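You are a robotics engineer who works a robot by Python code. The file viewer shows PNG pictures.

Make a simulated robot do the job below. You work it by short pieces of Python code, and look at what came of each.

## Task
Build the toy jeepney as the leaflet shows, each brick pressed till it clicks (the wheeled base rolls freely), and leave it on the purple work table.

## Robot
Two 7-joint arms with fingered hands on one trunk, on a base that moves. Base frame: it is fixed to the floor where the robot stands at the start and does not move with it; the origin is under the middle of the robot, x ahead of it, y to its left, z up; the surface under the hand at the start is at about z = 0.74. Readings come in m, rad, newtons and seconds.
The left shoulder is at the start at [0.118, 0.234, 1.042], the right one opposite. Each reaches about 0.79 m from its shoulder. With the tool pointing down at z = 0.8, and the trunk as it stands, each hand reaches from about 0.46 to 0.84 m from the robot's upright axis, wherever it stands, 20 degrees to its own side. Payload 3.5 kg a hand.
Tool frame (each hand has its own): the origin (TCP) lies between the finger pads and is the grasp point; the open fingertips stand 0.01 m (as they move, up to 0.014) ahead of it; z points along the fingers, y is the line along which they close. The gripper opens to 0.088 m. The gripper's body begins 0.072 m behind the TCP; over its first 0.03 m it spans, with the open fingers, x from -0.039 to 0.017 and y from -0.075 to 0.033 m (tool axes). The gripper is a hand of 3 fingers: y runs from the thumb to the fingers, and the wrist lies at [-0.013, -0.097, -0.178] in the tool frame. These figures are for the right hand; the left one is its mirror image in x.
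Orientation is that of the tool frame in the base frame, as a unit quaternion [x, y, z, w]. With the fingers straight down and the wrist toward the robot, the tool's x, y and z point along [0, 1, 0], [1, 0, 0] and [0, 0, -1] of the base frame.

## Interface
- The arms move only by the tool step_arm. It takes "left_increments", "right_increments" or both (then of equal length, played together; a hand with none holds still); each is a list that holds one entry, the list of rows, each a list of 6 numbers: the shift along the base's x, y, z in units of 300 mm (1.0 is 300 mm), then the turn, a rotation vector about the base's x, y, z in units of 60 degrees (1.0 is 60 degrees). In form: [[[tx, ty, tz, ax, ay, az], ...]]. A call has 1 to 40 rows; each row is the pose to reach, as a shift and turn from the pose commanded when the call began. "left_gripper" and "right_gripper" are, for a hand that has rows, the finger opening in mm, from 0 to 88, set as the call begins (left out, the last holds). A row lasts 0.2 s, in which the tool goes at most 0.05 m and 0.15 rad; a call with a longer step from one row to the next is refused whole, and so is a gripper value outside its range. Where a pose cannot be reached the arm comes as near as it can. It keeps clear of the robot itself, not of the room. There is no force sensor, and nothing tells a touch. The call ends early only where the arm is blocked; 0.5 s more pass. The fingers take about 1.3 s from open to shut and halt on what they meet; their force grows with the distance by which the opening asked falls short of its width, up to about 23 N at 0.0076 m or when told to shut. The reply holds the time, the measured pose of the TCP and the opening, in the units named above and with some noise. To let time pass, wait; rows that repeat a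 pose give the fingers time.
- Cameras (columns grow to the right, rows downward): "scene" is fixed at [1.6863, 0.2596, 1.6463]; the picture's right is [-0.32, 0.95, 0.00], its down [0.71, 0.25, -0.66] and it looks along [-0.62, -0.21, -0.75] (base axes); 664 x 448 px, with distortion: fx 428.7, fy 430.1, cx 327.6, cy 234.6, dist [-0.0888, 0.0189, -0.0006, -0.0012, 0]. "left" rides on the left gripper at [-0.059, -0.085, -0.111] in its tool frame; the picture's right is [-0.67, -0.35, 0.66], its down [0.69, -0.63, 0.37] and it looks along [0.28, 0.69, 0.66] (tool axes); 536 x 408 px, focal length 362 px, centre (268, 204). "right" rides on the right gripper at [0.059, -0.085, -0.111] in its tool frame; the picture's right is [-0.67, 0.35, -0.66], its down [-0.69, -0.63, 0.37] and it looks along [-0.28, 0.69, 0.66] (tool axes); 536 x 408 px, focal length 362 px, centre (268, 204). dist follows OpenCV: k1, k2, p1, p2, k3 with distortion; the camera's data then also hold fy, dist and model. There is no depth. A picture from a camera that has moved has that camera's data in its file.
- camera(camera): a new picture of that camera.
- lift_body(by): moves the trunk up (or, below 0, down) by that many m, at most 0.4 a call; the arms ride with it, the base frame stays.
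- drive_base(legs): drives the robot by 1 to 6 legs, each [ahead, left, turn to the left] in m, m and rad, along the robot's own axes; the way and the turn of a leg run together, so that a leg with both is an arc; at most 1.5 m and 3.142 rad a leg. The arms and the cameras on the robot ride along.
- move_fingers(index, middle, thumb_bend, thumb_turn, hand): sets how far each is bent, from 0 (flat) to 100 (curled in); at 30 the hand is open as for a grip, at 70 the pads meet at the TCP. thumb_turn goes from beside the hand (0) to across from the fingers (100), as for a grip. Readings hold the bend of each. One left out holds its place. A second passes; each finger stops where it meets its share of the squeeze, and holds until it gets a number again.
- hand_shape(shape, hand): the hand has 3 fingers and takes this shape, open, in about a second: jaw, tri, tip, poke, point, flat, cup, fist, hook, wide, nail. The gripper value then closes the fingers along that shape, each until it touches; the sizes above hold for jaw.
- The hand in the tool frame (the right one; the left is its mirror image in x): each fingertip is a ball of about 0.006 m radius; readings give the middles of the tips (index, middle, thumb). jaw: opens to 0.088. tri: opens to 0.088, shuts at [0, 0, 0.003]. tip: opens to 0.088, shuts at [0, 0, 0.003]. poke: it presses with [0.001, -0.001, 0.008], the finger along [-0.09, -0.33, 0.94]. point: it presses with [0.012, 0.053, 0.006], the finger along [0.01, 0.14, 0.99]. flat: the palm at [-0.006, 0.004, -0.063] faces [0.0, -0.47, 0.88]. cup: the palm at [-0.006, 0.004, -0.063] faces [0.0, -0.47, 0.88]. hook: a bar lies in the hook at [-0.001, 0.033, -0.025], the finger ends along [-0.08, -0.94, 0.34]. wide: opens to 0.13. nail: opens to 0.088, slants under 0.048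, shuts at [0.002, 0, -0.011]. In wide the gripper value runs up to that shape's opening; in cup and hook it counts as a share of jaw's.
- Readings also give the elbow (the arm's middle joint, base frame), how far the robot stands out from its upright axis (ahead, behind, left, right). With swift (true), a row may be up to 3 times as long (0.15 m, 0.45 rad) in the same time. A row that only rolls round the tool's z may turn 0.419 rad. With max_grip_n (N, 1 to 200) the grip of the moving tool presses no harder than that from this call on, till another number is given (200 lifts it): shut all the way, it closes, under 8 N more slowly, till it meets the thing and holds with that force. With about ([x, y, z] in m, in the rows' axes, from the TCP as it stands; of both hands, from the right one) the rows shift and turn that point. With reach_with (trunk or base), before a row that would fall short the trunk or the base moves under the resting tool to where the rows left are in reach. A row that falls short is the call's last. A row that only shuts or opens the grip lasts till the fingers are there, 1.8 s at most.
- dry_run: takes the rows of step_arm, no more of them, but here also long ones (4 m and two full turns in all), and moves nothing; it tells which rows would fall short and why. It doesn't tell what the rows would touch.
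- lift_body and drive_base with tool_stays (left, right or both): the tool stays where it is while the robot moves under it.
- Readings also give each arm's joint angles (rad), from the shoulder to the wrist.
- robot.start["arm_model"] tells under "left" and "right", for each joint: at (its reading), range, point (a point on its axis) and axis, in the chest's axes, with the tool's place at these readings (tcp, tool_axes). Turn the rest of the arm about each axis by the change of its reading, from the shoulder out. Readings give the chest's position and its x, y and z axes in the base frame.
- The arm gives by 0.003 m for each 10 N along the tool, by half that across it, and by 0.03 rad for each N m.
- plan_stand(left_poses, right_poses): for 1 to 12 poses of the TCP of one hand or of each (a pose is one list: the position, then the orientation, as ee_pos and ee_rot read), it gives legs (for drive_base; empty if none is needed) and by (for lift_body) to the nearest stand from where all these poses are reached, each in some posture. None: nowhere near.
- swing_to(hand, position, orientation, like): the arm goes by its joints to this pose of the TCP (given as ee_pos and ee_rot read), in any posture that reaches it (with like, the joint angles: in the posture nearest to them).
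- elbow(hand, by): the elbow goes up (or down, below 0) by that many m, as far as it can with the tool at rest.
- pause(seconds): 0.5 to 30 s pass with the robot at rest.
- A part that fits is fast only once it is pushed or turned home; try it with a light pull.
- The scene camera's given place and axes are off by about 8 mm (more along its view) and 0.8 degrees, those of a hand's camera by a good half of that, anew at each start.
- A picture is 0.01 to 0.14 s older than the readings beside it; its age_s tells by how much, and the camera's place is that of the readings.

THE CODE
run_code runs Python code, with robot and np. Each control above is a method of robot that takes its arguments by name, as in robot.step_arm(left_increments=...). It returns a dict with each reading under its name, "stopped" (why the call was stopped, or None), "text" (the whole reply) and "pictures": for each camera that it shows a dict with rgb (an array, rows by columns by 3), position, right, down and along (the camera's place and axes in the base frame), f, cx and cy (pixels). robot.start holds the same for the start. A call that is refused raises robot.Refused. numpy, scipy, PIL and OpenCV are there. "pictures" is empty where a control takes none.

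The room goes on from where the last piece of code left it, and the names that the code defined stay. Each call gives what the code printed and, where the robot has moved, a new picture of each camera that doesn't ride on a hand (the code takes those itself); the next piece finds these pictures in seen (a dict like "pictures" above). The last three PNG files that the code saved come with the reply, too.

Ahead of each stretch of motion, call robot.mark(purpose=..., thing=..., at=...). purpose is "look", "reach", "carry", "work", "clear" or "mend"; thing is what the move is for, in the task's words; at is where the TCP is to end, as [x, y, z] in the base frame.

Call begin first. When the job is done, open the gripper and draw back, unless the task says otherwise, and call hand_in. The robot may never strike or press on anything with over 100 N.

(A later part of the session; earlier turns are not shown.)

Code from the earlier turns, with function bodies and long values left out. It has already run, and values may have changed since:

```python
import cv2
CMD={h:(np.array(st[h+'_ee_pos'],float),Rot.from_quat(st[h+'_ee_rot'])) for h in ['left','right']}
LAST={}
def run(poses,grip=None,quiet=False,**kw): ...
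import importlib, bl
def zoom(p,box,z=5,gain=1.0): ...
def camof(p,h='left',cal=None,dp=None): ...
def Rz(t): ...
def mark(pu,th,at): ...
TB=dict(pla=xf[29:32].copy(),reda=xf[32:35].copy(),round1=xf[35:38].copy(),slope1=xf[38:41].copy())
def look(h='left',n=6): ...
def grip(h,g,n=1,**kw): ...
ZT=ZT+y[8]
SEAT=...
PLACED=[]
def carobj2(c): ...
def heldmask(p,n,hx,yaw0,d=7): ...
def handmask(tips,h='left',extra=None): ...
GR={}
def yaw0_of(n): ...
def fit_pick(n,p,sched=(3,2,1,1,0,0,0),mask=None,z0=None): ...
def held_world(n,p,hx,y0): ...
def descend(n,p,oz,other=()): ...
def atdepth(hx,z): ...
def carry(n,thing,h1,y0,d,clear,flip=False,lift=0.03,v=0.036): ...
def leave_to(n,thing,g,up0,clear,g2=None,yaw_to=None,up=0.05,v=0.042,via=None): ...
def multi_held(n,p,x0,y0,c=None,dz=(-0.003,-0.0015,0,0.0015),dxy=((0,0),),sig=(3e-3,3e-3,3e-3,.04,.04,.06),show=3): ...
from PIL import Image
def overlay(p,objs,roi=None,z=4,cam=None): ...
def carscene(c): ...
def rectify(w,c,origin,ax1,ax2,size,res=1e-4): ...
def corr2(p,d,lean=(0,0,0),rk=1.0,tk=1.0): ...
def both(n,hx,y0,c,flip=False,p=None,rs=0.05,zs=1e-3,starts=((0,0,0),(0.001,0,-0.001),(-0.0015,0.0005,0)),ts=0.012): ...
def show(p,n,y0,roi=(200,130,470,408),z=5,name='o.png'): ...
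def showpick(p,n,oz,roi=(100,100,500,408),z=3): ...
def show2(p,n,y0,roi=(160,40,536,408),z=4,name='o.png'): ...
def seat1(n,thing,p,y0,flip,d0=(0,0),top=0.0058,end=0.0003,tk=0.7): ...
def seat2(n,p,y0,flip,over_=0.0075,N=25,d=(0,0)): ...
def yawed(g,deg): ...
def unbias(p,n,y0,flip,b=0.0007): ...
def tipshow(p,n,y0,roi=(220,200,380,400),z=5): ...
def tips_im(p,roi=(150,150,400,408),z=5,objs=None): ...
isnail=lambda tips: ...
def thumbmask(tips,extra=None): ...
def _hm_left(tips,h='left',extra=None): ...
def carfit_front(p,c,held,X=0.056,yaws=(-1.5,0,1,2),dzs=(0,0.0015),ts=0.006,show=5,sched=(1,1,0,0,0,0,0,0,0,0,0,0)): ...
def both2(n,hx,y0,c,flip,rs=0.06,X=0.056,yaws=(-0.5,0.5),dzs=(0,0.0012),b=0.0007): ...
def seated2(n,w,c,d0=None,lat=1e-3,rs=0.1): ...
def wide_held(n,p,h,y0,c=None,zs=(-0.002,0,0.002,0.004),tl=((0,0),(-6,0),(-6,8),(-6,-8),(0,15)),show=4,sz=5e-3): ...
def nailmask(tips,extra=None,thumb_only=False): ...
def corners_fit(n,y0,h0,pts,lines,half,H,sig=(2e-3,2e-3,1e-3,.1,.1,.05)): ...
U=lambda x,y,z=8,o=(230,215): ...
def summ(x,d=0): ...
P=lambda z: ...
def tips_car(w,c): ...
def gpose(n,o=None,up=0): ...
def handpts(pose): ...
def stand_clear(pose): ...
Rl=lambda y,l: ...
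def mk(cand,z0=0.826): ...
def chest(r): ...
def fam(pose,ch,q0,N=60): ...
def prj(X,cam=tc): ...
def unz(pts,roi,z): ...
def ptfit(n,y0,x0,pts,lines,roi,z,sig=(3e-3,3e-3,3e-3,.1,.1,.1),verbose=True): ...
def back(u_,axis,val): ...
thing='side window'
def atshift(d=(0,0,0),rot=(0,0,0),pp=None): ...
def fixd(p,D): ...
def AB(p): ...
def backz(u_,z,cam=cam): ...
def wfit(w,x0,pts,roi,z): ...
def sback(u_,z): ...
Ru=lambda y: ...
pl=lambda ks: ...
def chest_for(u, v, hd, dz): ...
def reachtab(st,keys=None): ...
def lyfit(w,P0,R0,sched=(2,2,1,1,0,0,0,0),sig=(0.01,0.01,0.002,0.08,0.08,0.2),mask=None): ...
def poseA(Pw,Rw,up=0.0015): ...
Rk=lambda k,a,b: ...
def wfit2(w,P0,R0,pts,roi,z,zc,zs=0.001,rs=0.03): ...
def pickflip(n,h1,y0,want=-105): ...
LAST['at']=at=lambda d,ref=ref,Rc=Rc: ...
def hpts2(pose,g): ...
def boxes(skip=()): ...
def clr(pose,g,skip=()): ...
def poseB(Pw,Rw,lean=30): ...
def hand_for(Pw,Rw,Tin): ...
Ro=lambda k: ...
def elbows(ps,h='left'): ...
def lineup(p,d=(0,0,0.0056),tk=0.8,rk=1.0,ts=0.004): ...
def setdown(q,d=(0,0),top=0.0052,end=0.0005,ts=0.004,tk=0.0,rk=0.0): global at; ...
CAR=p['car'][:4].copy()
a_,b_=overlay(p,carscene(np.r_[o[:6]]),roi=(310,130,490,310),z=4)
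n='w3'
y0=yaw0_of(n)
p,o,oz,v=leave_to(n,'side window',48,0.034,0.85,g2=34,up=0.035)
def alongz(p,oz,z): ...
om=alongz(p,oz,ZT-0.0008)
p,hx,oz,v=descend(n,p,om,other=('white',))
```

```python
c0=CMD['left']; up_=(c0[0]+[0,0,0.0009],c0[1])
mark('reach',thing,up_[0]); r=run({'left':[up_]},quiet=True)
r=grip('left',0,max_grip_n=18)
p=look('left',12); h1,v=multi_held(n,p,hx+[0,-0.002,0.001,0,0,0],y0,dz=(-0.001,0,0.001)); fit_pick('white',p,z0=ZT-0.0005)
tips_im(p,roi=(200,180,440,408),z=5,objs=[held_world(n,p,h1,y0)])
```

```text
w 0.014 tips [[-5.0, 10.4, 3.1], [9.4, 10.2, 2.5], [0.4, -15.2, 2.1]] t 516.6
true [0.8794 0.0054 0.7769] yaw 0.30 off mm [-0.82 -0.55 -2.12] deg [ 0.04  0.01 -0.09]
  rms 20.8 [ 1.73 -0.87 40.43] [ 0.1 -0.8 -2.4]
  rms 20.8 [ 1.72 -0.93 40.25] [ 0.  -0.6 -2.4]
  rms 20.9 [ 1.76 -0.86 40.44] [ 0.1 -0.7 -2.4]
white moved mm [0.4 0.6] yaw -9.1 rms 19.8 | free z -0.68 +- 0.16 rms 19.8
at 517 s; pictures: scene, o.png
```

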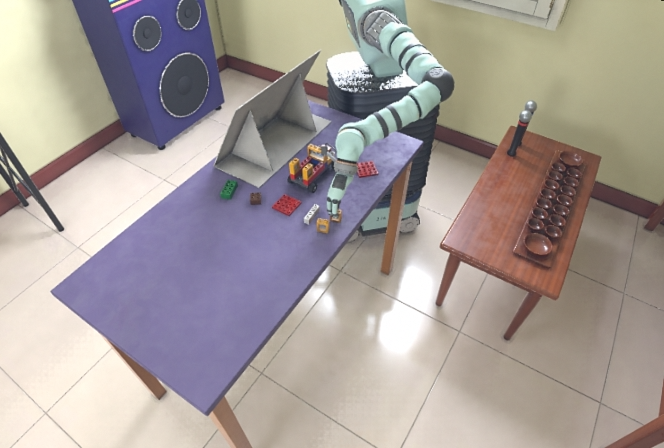

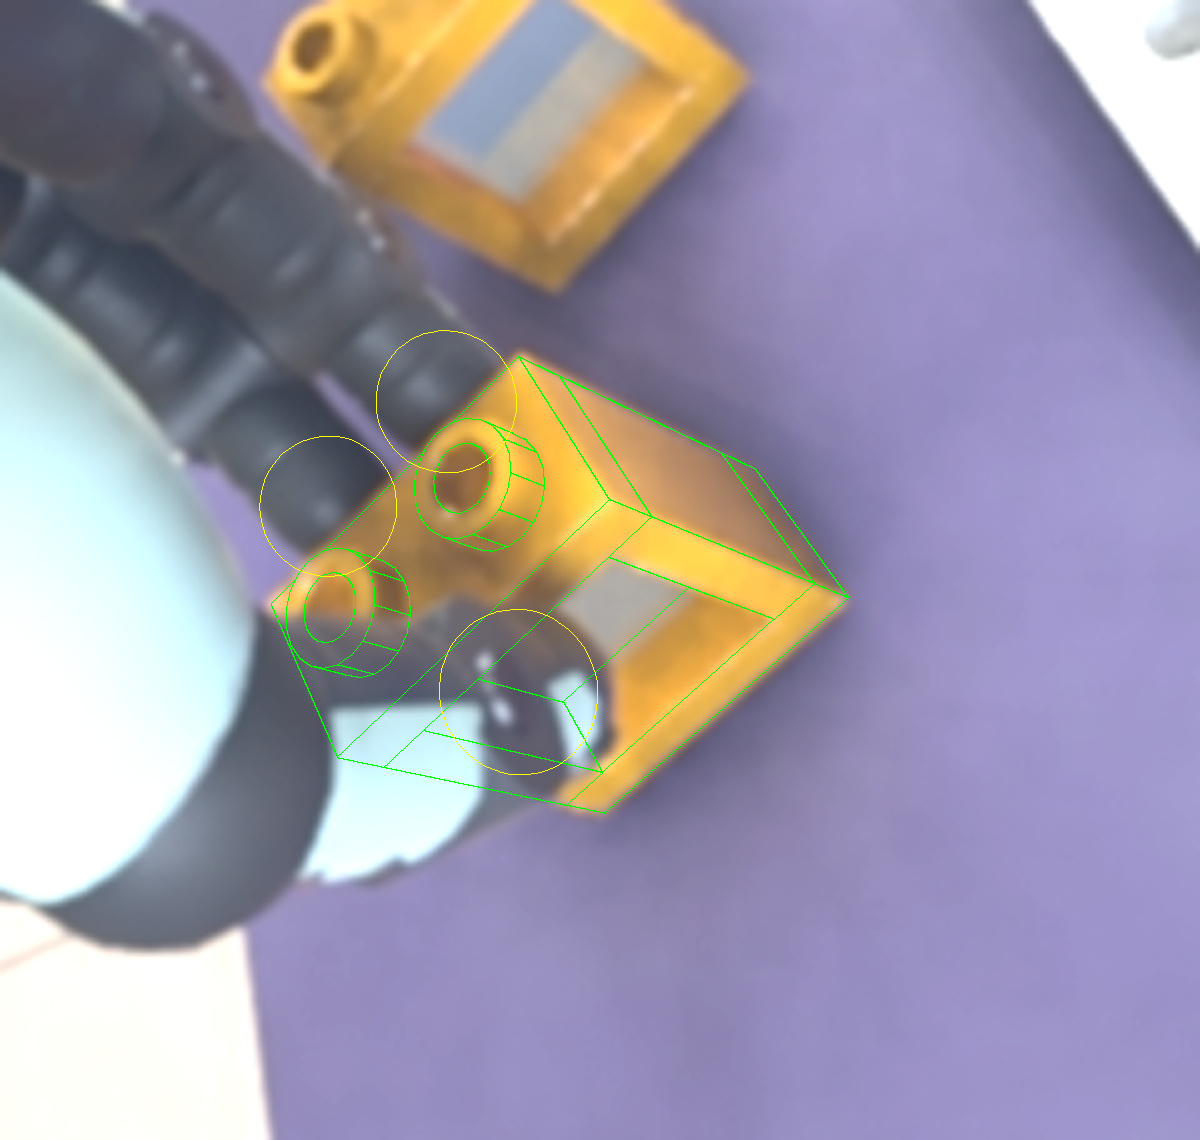

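```python
h1=atdepth(h1,0.0379); flip=pickflip(n,h1,y0,-105); print(flip); OFF=np.array([-0.001,-0.0005,0.0])
r=carry(n,thing,h1,y0,(0,0,0.009),0.846,flip,lift=0.04,v=0.04); print(r['left_elbow'])
p=both(n,h1,y0,CAR,flip,zs=1e-4,ts=0.004); roi=(240,240,400,380)
a_,b_=overlay(p,carscene(p['car'])+[held_world(n,p,p['hx'],y0)],roi=roi,z=8); Image.fromarray(zoom(p,roi,8,1.2)).save('a.png'); Image.fromarray(b_).save('o.png')
```

```text
True
16 every row is in reach
0.0108 [-0.333, 1.375, 0.532, 1.799, 2.3, -1.323, -0.548] None
[0.5932, 0.181, 1.0211]
true [ 0.7161 -0.1501  0.8361] yaw -107.16 off mm [-4.14 -1.75 -1.53] deg [ 0.04  0.05 -0.17]
  car [ 708.93 -121.9   771.37] [166.32  -0.    -0.28] rms 23.6
  car [ 708.94 -121.91  771.36] [166.32   0.    -0.27] rms 23.6
  car [ 708.94 -121.94  771.36] [166.3    0.01  -0.26] rms 23.7
held w3 [-0.5  -1.02 37.92] deg [ 0.9 -1.9 -5.7] sd [0.17 0.17 0.1 ] [0.3 0.3 0.4] rms 21.6
off seat (car axes) mm [2.49 0.75 7.65] deg [-0.8 -0.9  2.2]
at 520 s; pictures: scene, a.png, o.png
```

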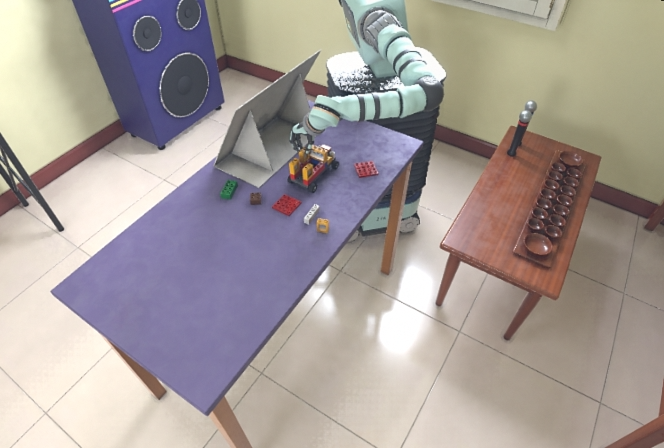

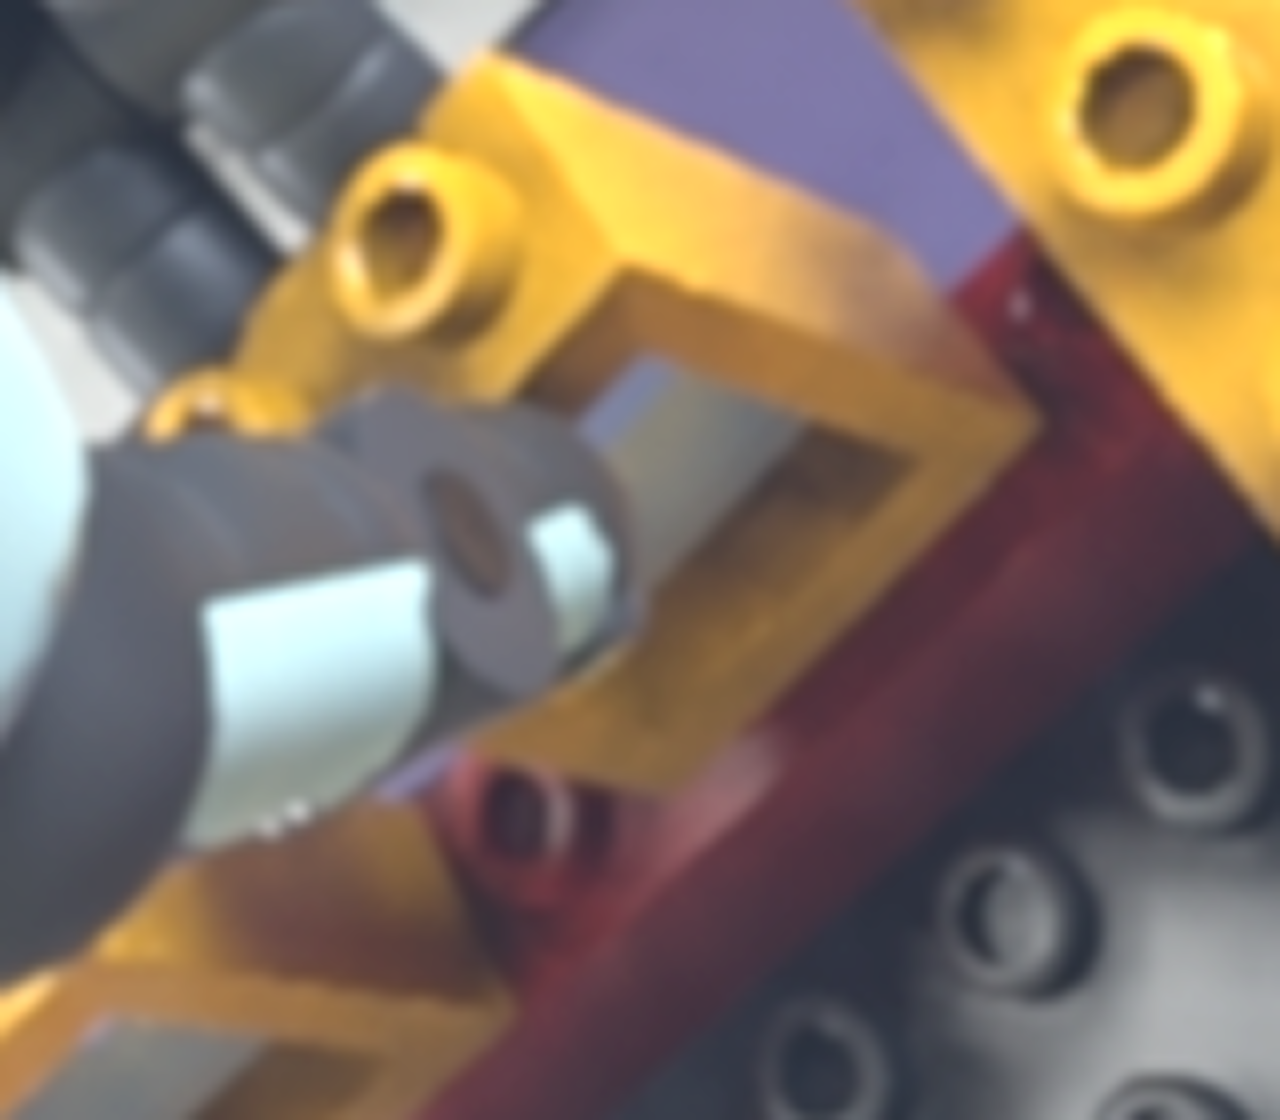

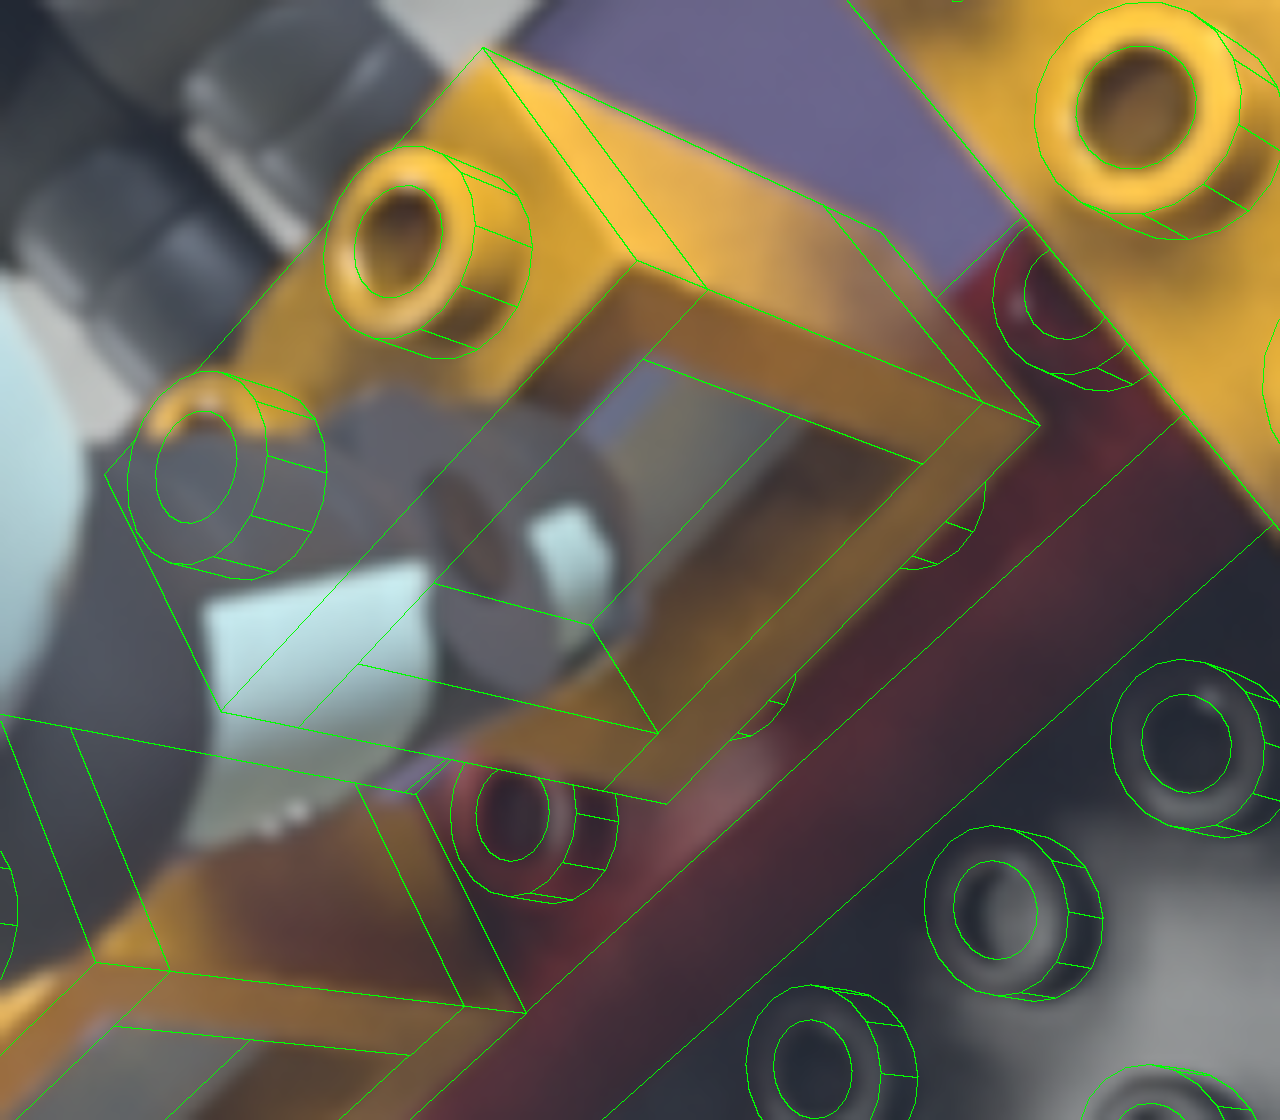

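```python
def localfit(p,c,names,held,box=None,gam=0.6,free=(0,1),sched=(1,0,0,0,0,0)):
    """shift (car axes) of the named parts, the rest of the car's pose kept"""
    cam=camof(p); m=handmask(p['tips'],'left',p.get('xm'))&heldmask(p,*held); objs=carscene(c); full=(0,0,536,408)
    sel=[o_ for o_ in objs if o_[0] in names]; sil=bl.render(cam,sel,full,{},1)>0
    m&=cv2.dilate(sil.astype(np.uint8),np.ones((9,9),np.uint8))>0
    oth=[o_ for o_ in objs if o_[0] not in names and any(bl.order([o_,s_],cam[0])[-1]==0 for s_ in sel[-1:])]
    for o_ in oth: m&=~(cv2.dilate((bl.render(cam,[o_],full,{},1)>0).astype(np.uint8),np.ones((7,7),np.uint8))>0)
    if box is not None: mm=np.zeros_like(m); mm[box[1]:box[3],box[0]:box[2]]=True; m&=mm
    im=(255*(p['rgb']/255.)**gam); Rc=Rz(c[3])
    def f(x):
        d=np.zeros(3); d[list(free)]=x; return (cam,[(a,b,P_+Rc@d,R_) if a in names else (a,b,P_,R_) for a,b,P_,R_ in objs])
    v=bl.View(im,f,m,1.1); x,sd=bl.solve([v],np.zeros(len(free)),[2e-4]*len(free),(np.zeros(len(free)),np.ones(len(free))*0.003),sched)
    print(names,(x*1e3).round(2),'sd',(sd*1e3).round(2),'rms %.1f'%v.rms,'px',m.sum()); return x
held=(n,p['hx'],y0); c=p['car']
print([ (k,SEAT[k][1]) for k in ('reda','redb')])
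far='reda' if SEAT['reda'][1]>0 else 'redb'; near='redb' if far=='reda' else 'reda'
for names in (['car'],[far],[near],['w2'],['screen'],['bplate'],['tile'],['slope1'],['slope2']):
    try: localfit(p,c,names,held)
    except Exception as e: print(names,e)
```

```text
[('reda', 0.024), ('redb', -0.024)]
['car'] [-0.1  -0.23] sd [0.16 0.16] rms 20.5 px 6816
['reda'] [-1.93 -0.63] sd [0.43 0.12] rms 15.6 px 4136
['redb'] [ 0.14 -0.15] sd [0.11 0.07] rms 19.7 px 3876
['w2'] [0.   0.42] sd [0.08 0.06] rms 15.5 px 5243
['screen'] [-0.11  0.02] sd [0.02 0.03] rms 16.9 px 13885
['bplate'] [ 0.15 -0.04] sd [0.05 0.04] rms 17.7 px 8737
['tile'] [-0.   -0.11] sd [0.02 0.05] rms 10.1 px 3325
['slope1'] [-0.26  0.13] sd [0.1  0.09] rms 22.5 px 1783
['slope2'] [ 0.3  -0.32] sd [0.07 0.07] rms 16.7 px 1598
at 520 s; pictures: none, as the robot has not moved
```

```python
def AB(p): 
    e=p['e']*1e3; h=atdepth(p['hx'],0.0382)*1e3; print('A %.2f B %.2f | at38.2 x %.2f y %.2f | hand-car %.2f'%(e[1]+0.55*e[2],e[0]-0.4*e[2],h[0],h[1],(p['pos'][2]-p['car'][2])*1e3))
CAR=p['car'][:4].copy(); q=fixd(p,0.0381); AB(q)
p=lineup(q,(-0.0002,0.00015,0.0056),tk=0.7); AB(p); print(p['tips'])
```

```text
unbiased off seat (car axes) mm [2.42 0.85 7.47] deg [-0.8 -0.9  2.2]
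A 4.96 B -0.57 | at38.2 x -0.39 y -0.87 | hand-car 64.71
true [ 0.7211 -0.149   0.8358] yaw -109.18 off mm [-1.5  -1.19  0.11] deg [-0.19  0.14 -0.01]
  car [ 711.04 -121.43  772.7 ] [166.31   0.05  -0.12] rms 24.3
  car [ 711.04 -121.43  772.7 ] [166.31   0.05  -0.13] rms 24.3
held w3 [-0.66 -1.04 38.12] deg [ 1.1 -2.3 -5.8] sd [0.15 0.16 0.1 ] [0.3 0.3 0.4] rms 21.8
off seat (car axes) mm [-0.52 -0.02  5.83] deg [-0.3 -0.8  0.3]
A 3.19 B -2.85 | at38.2 x -0.63 y -1.00 | hand-car 63.15
[[-0.0044, 0.0098, 0.0015], [0.0085, 0.0085, 0.0031], [-0.0012, -0.0115, 0.0022]]
at 521 s; pictures: scene
```

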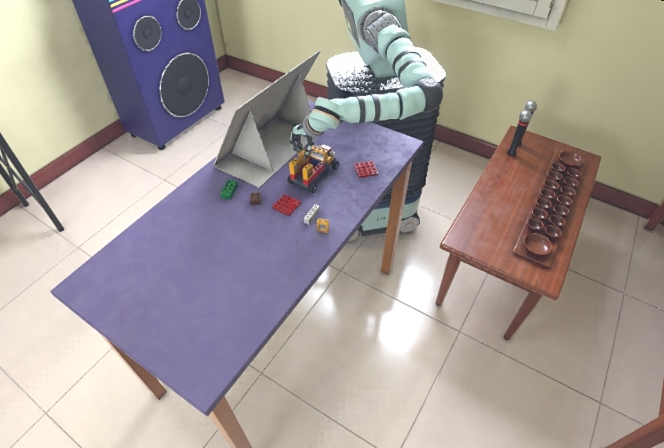

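```python
p=setdown(p,d=(-0.0003,0.0001),top=0.0048,end=0.0012); AB(p)
```

```text
true [ 0.7189 -0.15    0.8329] yaw -109.05 off mm [-3.39 -2.18  1.84] deg [-0.25  0.17  0.12]
  car [ 707.59 -121.53  772.3 ] [166.37   0.12  -0.19] rms 24.5
  car [ 707.59 -121.52  772.3 ] [166.37   0.12  -0.19] rms 24.5
held w3 [ 0.27 -0.63 38.15] deg [ 0.8 -1.6 -6.8] sd [0.14 0.16 0.1 ] [0.3 0.2 0.3] rms 21.5
off seat (car axes) mm [-2.86  1.18  3.31] deg [ 0.1 -0.1  1.4]
A 3.00 B -4.18 | at38.2 x 0.29 y -0.60 | hand-car 60.64
at 522 s; pictures: scene
```

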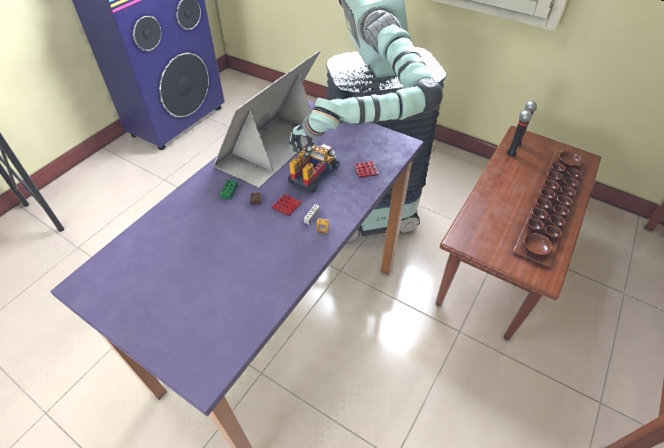

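```python
show2(p,n,y0,roi=(220,180,480,408),z=5)
```

```text
at 522 s; pictures: o.png
```

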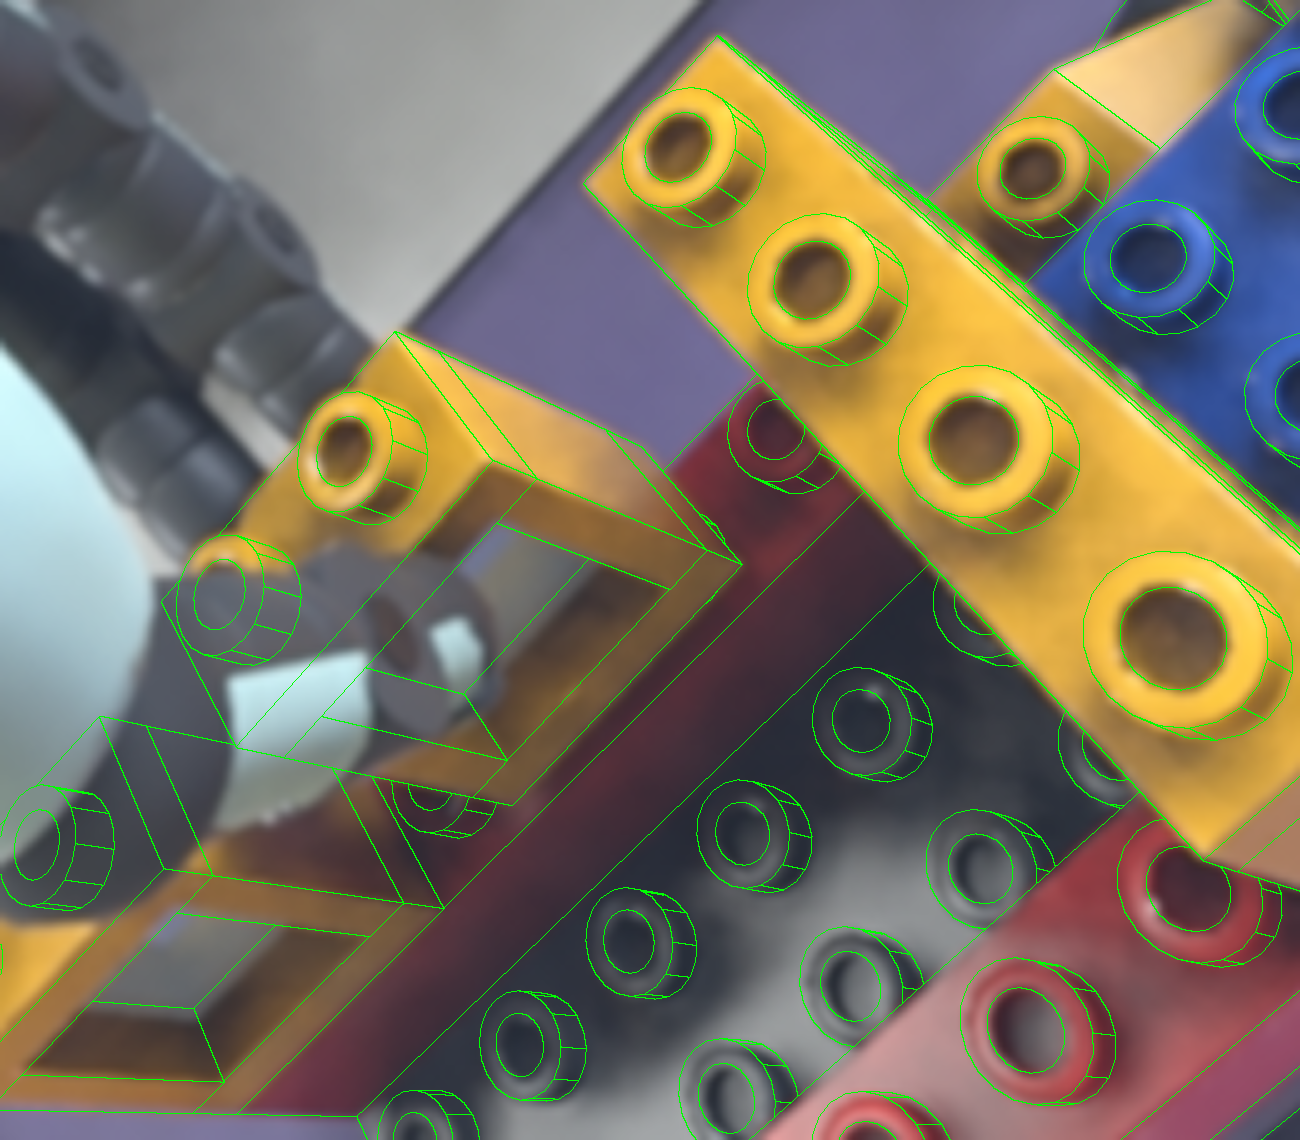

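```python
def hop(d,rot=(0,0,0),up=0.0085,to=0.0052,D=None):
    global at
    at=atshift(tuple(d)+(0,),rot)
    r=run({'left':[at([-d[0]*0.6,-d[1]*0.6,up-0.0015]),at([0,0,up]),at([0,0,(up+to)/2]),at([0,0,to])]},quiet=True)
    h=p['hx'] if D is None else atdepth(p['hx'],D)
    return both(n,h,y0,p['car'],flip,zs=1e-4,starts=((0,0,0),(0.001,0,0)),ts=0.004)
p=hop((0.0016,-0.0006),(0,0,-0.5),D=0.0381); AB(p)
```

```text
true [ 0.7186 -0.1482  0.8362] yaw -109.58 off mm [-2.28 -1.32  1.05] deg [-0.14  0.15  0.09]
  car [ 711.46 -121.71  772.51] [166.4   -0.    -0.13] rms 23.9
  car [ 711.45 -121.71  772.5 ] [166.4   -0.01  -0.13] rms 23.9
held w3 [ 1.65 -0.48 38.16] deg [ 0.   0.8 -7.1] sd [0.13 0.15 0.1 ] [0.3 0.2 0.4] rms 20.6
off seat (car axes) mm [0.31 0.39 6.38] deg [1.  2.2 1.1]
A 3.90 B -2.24 | at38.2 x 1.66 y -0.46 | hand-car 63.65
at 523 s; pictures: scene
```

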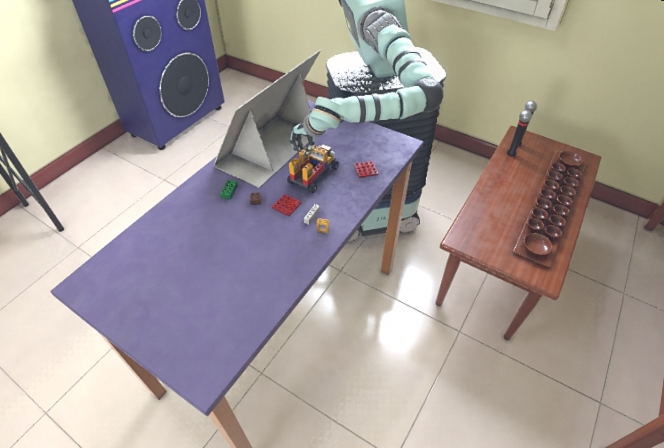

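```python
r=run({'left':[at([0,-0.0002,0.0032]),at([0,-0.0003,0.001])]},quiet=True)
p=both(n,p['hx'],y0,p['car'],flip,zs=1e-4,starts=((0,0,0),(0.001,0,0)),ts=0.004); AB(p); print(p['tips'])
```

```text
true [ 0.7178 -0.1489  0.8325] yaw -109.69 off mm [-3.22 -2.33  1.63] deg [-0.18  0.13 -0.02]
  car [ 709.33 -121.5   771.91] [166.3    0.02  -0.11] rms 24.9
  car [ 709.32 -121.51  771.89] [166.29   0.03  -0.14] rms 25.0
held w3 [ 0.46 -0.93 38.18] deg [ 1.6 -0.9 -4.4] sd [0.16 0.15 0.1 ] [0.3 0.3 0.4] rms 21.1
off seat (car axes) mm [-0.07  0.45  3.28] deg [-0.7  0.6 -1.6]
A 2.25 B -1.38 | at38.2 x 0.47 y -0.91 | hand-car 60.62
[[-0.0044, 0.0098, 0.0015], [0.0084, 0.01, 0.0037], [-0.0007, -0.0123, 0.0017]]
at 524 s; pictures: scene
```

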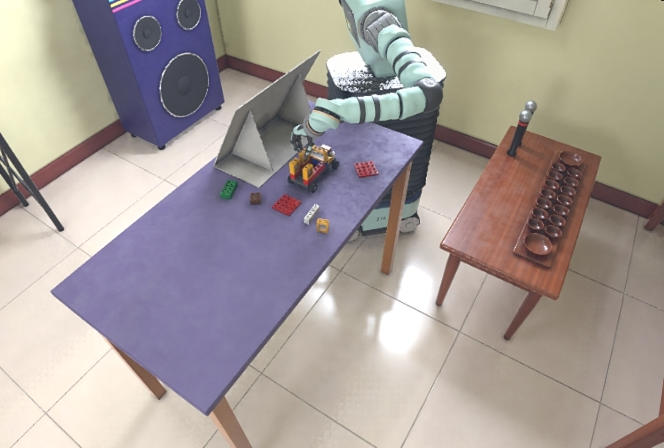

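```python
r=run({'left':[at([0,-0.0005,-0.0015]),at([0,-0.0007,-0.004])]},quiet=True)
p=both(n,atdepth(p['hx'],0.0374),y0,p['car'],flip,zs=1e-4,starts=((0,0,0),(0.001,0,0)),ts=0.004); AB(p); print(p['tips']); show2(p,n,y0,roi=(220,180,480,408),z=5)
```

```text
true [ 0.7174 -0.149   0.8308] yaw -109.47 off mm [-3.73 -2.75  4.86] deg [-0.25  0.14  0.2 ]
  car [ 708.95 -120.94  771.87] [166.43  -0.05  -0.26] rms 24.0
  car [ 708.94 -120.95  771.86] [166.43  -0.04  -0.26] rms 24.0
held w3 [ 0.66 -1.08 37.38] deg [ 2.2 -1.3 -4. ] sd [0.16 0.16 0.1 ] [0.3 0.3 0.4] rms 20.3
off seat (car axes) mm [-0.28  0.93  2.42] deg [-1.2  0.4 -1.9]
A 2.26 B -1.25 | at38.2 x 0.98 y -0.66 | hand-car 58.89
[[-0.0044, 0.0098, 0.0015], [0.0088, 0.009, 0.0028], [-0.0003, -0.0126, 0.002]]
at 525 s; pictures: scene, o.png
```

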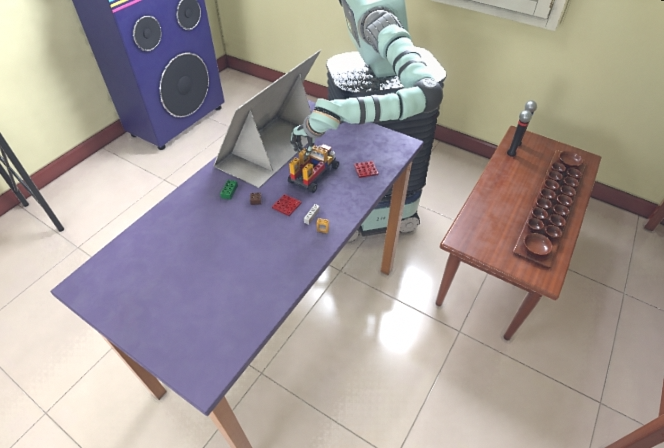

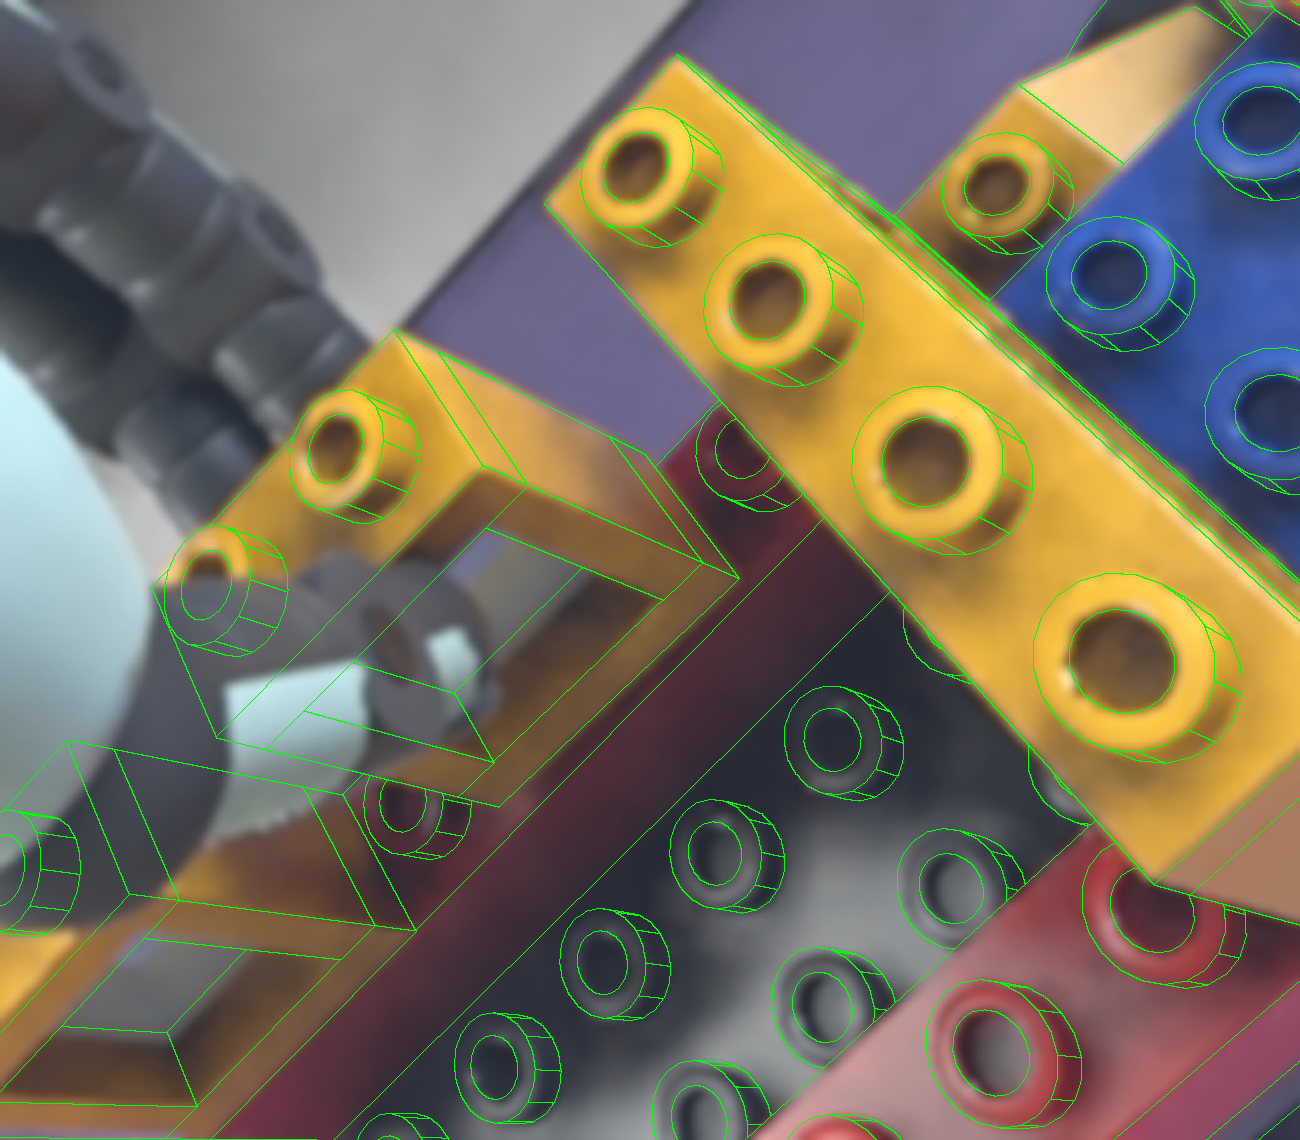

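```python
r=run({'left':[at([0,-0.0009,-0.004]),at([0,-0.0012,-0.0068])]},{'left':0},quiet=True,max_grip_n=25)
p=both(n,atdepth(p['hx'],0.0366),y0,p['car'],flip,zs=1e-4,starts=((0,0,0),(0.001,0,0)),ts=0.004); AB(p); print(p['tips'],r['left_grip_width']); show2(p,n,y0,roi=(220,180,480,408),z=5)
```

```text
true [ 0.7176 -0.148   0.8305] yaw -109.55 off mm [-3.61 -2.25  7.4 ] deg [-0.29 -0.    0.13]
  car [ 710.09 -120.71  772.33] [166.36  -0.01  -0.16] rms 23.7
  car [ 710.08 -120.71  772.32] [166.36  -0.01  -0.17] rms 23.7
held w3 [ 1.46 -0.8  36.59] deg [ 1.8 -1.4 -5.1] sd [0.14 0.16 0.1 ] [0.3 0.2 0.4] rms 19.4
off seat (car axes) mm [-0.13  0.76  2.48] deg [-0.8  0.3 -0.8]
A 2.12 B -1.12 | at38.2 x 2.10 y 0.03 | hand-car 58.18
[[-0.0026, 0.01, 0.0016], [0.0106, 0.0088, 0.0022], [-0.0003, -0.0126, 0.002]] 0.0113
at 526 s; pictures: scene, o.png
```

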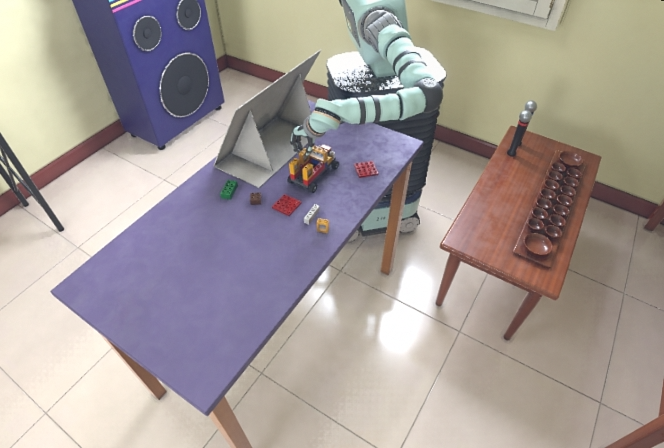

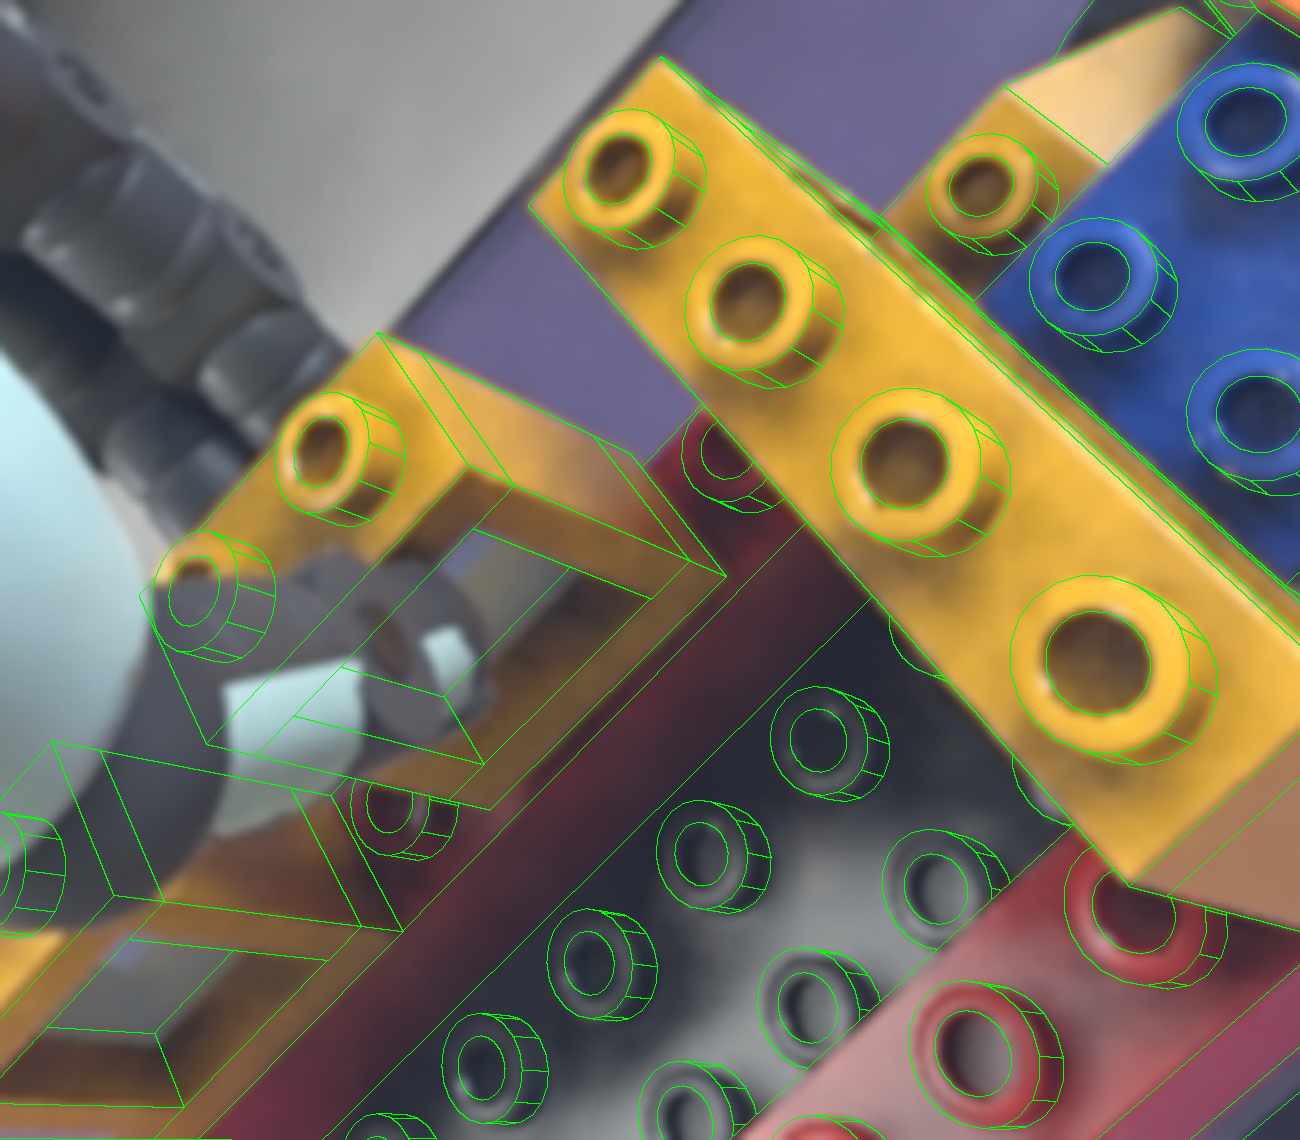

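```python
pp=look('left',48)
def gz(p,roi,z,gam=0.55,gain=1.0):
    x0,y0_,x1,y1=roi; im=np.clip(255*gain*(p['rgb'][y0_:y1,x0:x1]/255.)**gam,0,255).astype(np.uint8); return cv2.resize(im,None,fx=z,fy=z,interpolation=cv2.INTER_CUBIC)
def ring(im,roi,z,cam,C,R_,r,col):
    t_=np.linspace(0,2*np.pi,60); X=C+np.c_[r*np.cos(t_),r*np.sin(t_),0*t_]@R_.T; u_=(prj(X,cam)-roi[:2]+0.5)*z; 
    for a in u_[::2]: cv2.circle(im,tuple(int(k) for k in a),1,col,-1)
cam=camof(pp); _,_,pc,Rc_=carobj2(p['car']); ims=[]
for X_,roi_ in ((-0.040,(278,318,322,362)),(0.008,(345,248,389,292))):
    im=gz(pp,roi_,16,0.5,1.25); C_=pc+Rc_@[X_,0.024,0.0237]; a=im.copy()
    for r_ in (0.00475,0.00275): ring(im,roi_,16,cam,C_,Rc_,r_,(0,255,0))
    ims.append(np.vstack([a,im]))
Image.fromarray(np.hstack(ims)).save('o.png')
Image.fromarray(gz(pp,(270,240,400,380),10,0.5,1.15)).save('a.png')
```

```text
true [ 0.7176 -0.148   0.8305] yaw -109.55 off mm [-3.61 -2.25  7.4 ] deg [-0.29 -0.    0.13]
at 526 s; pictures: o.png, a.png
```

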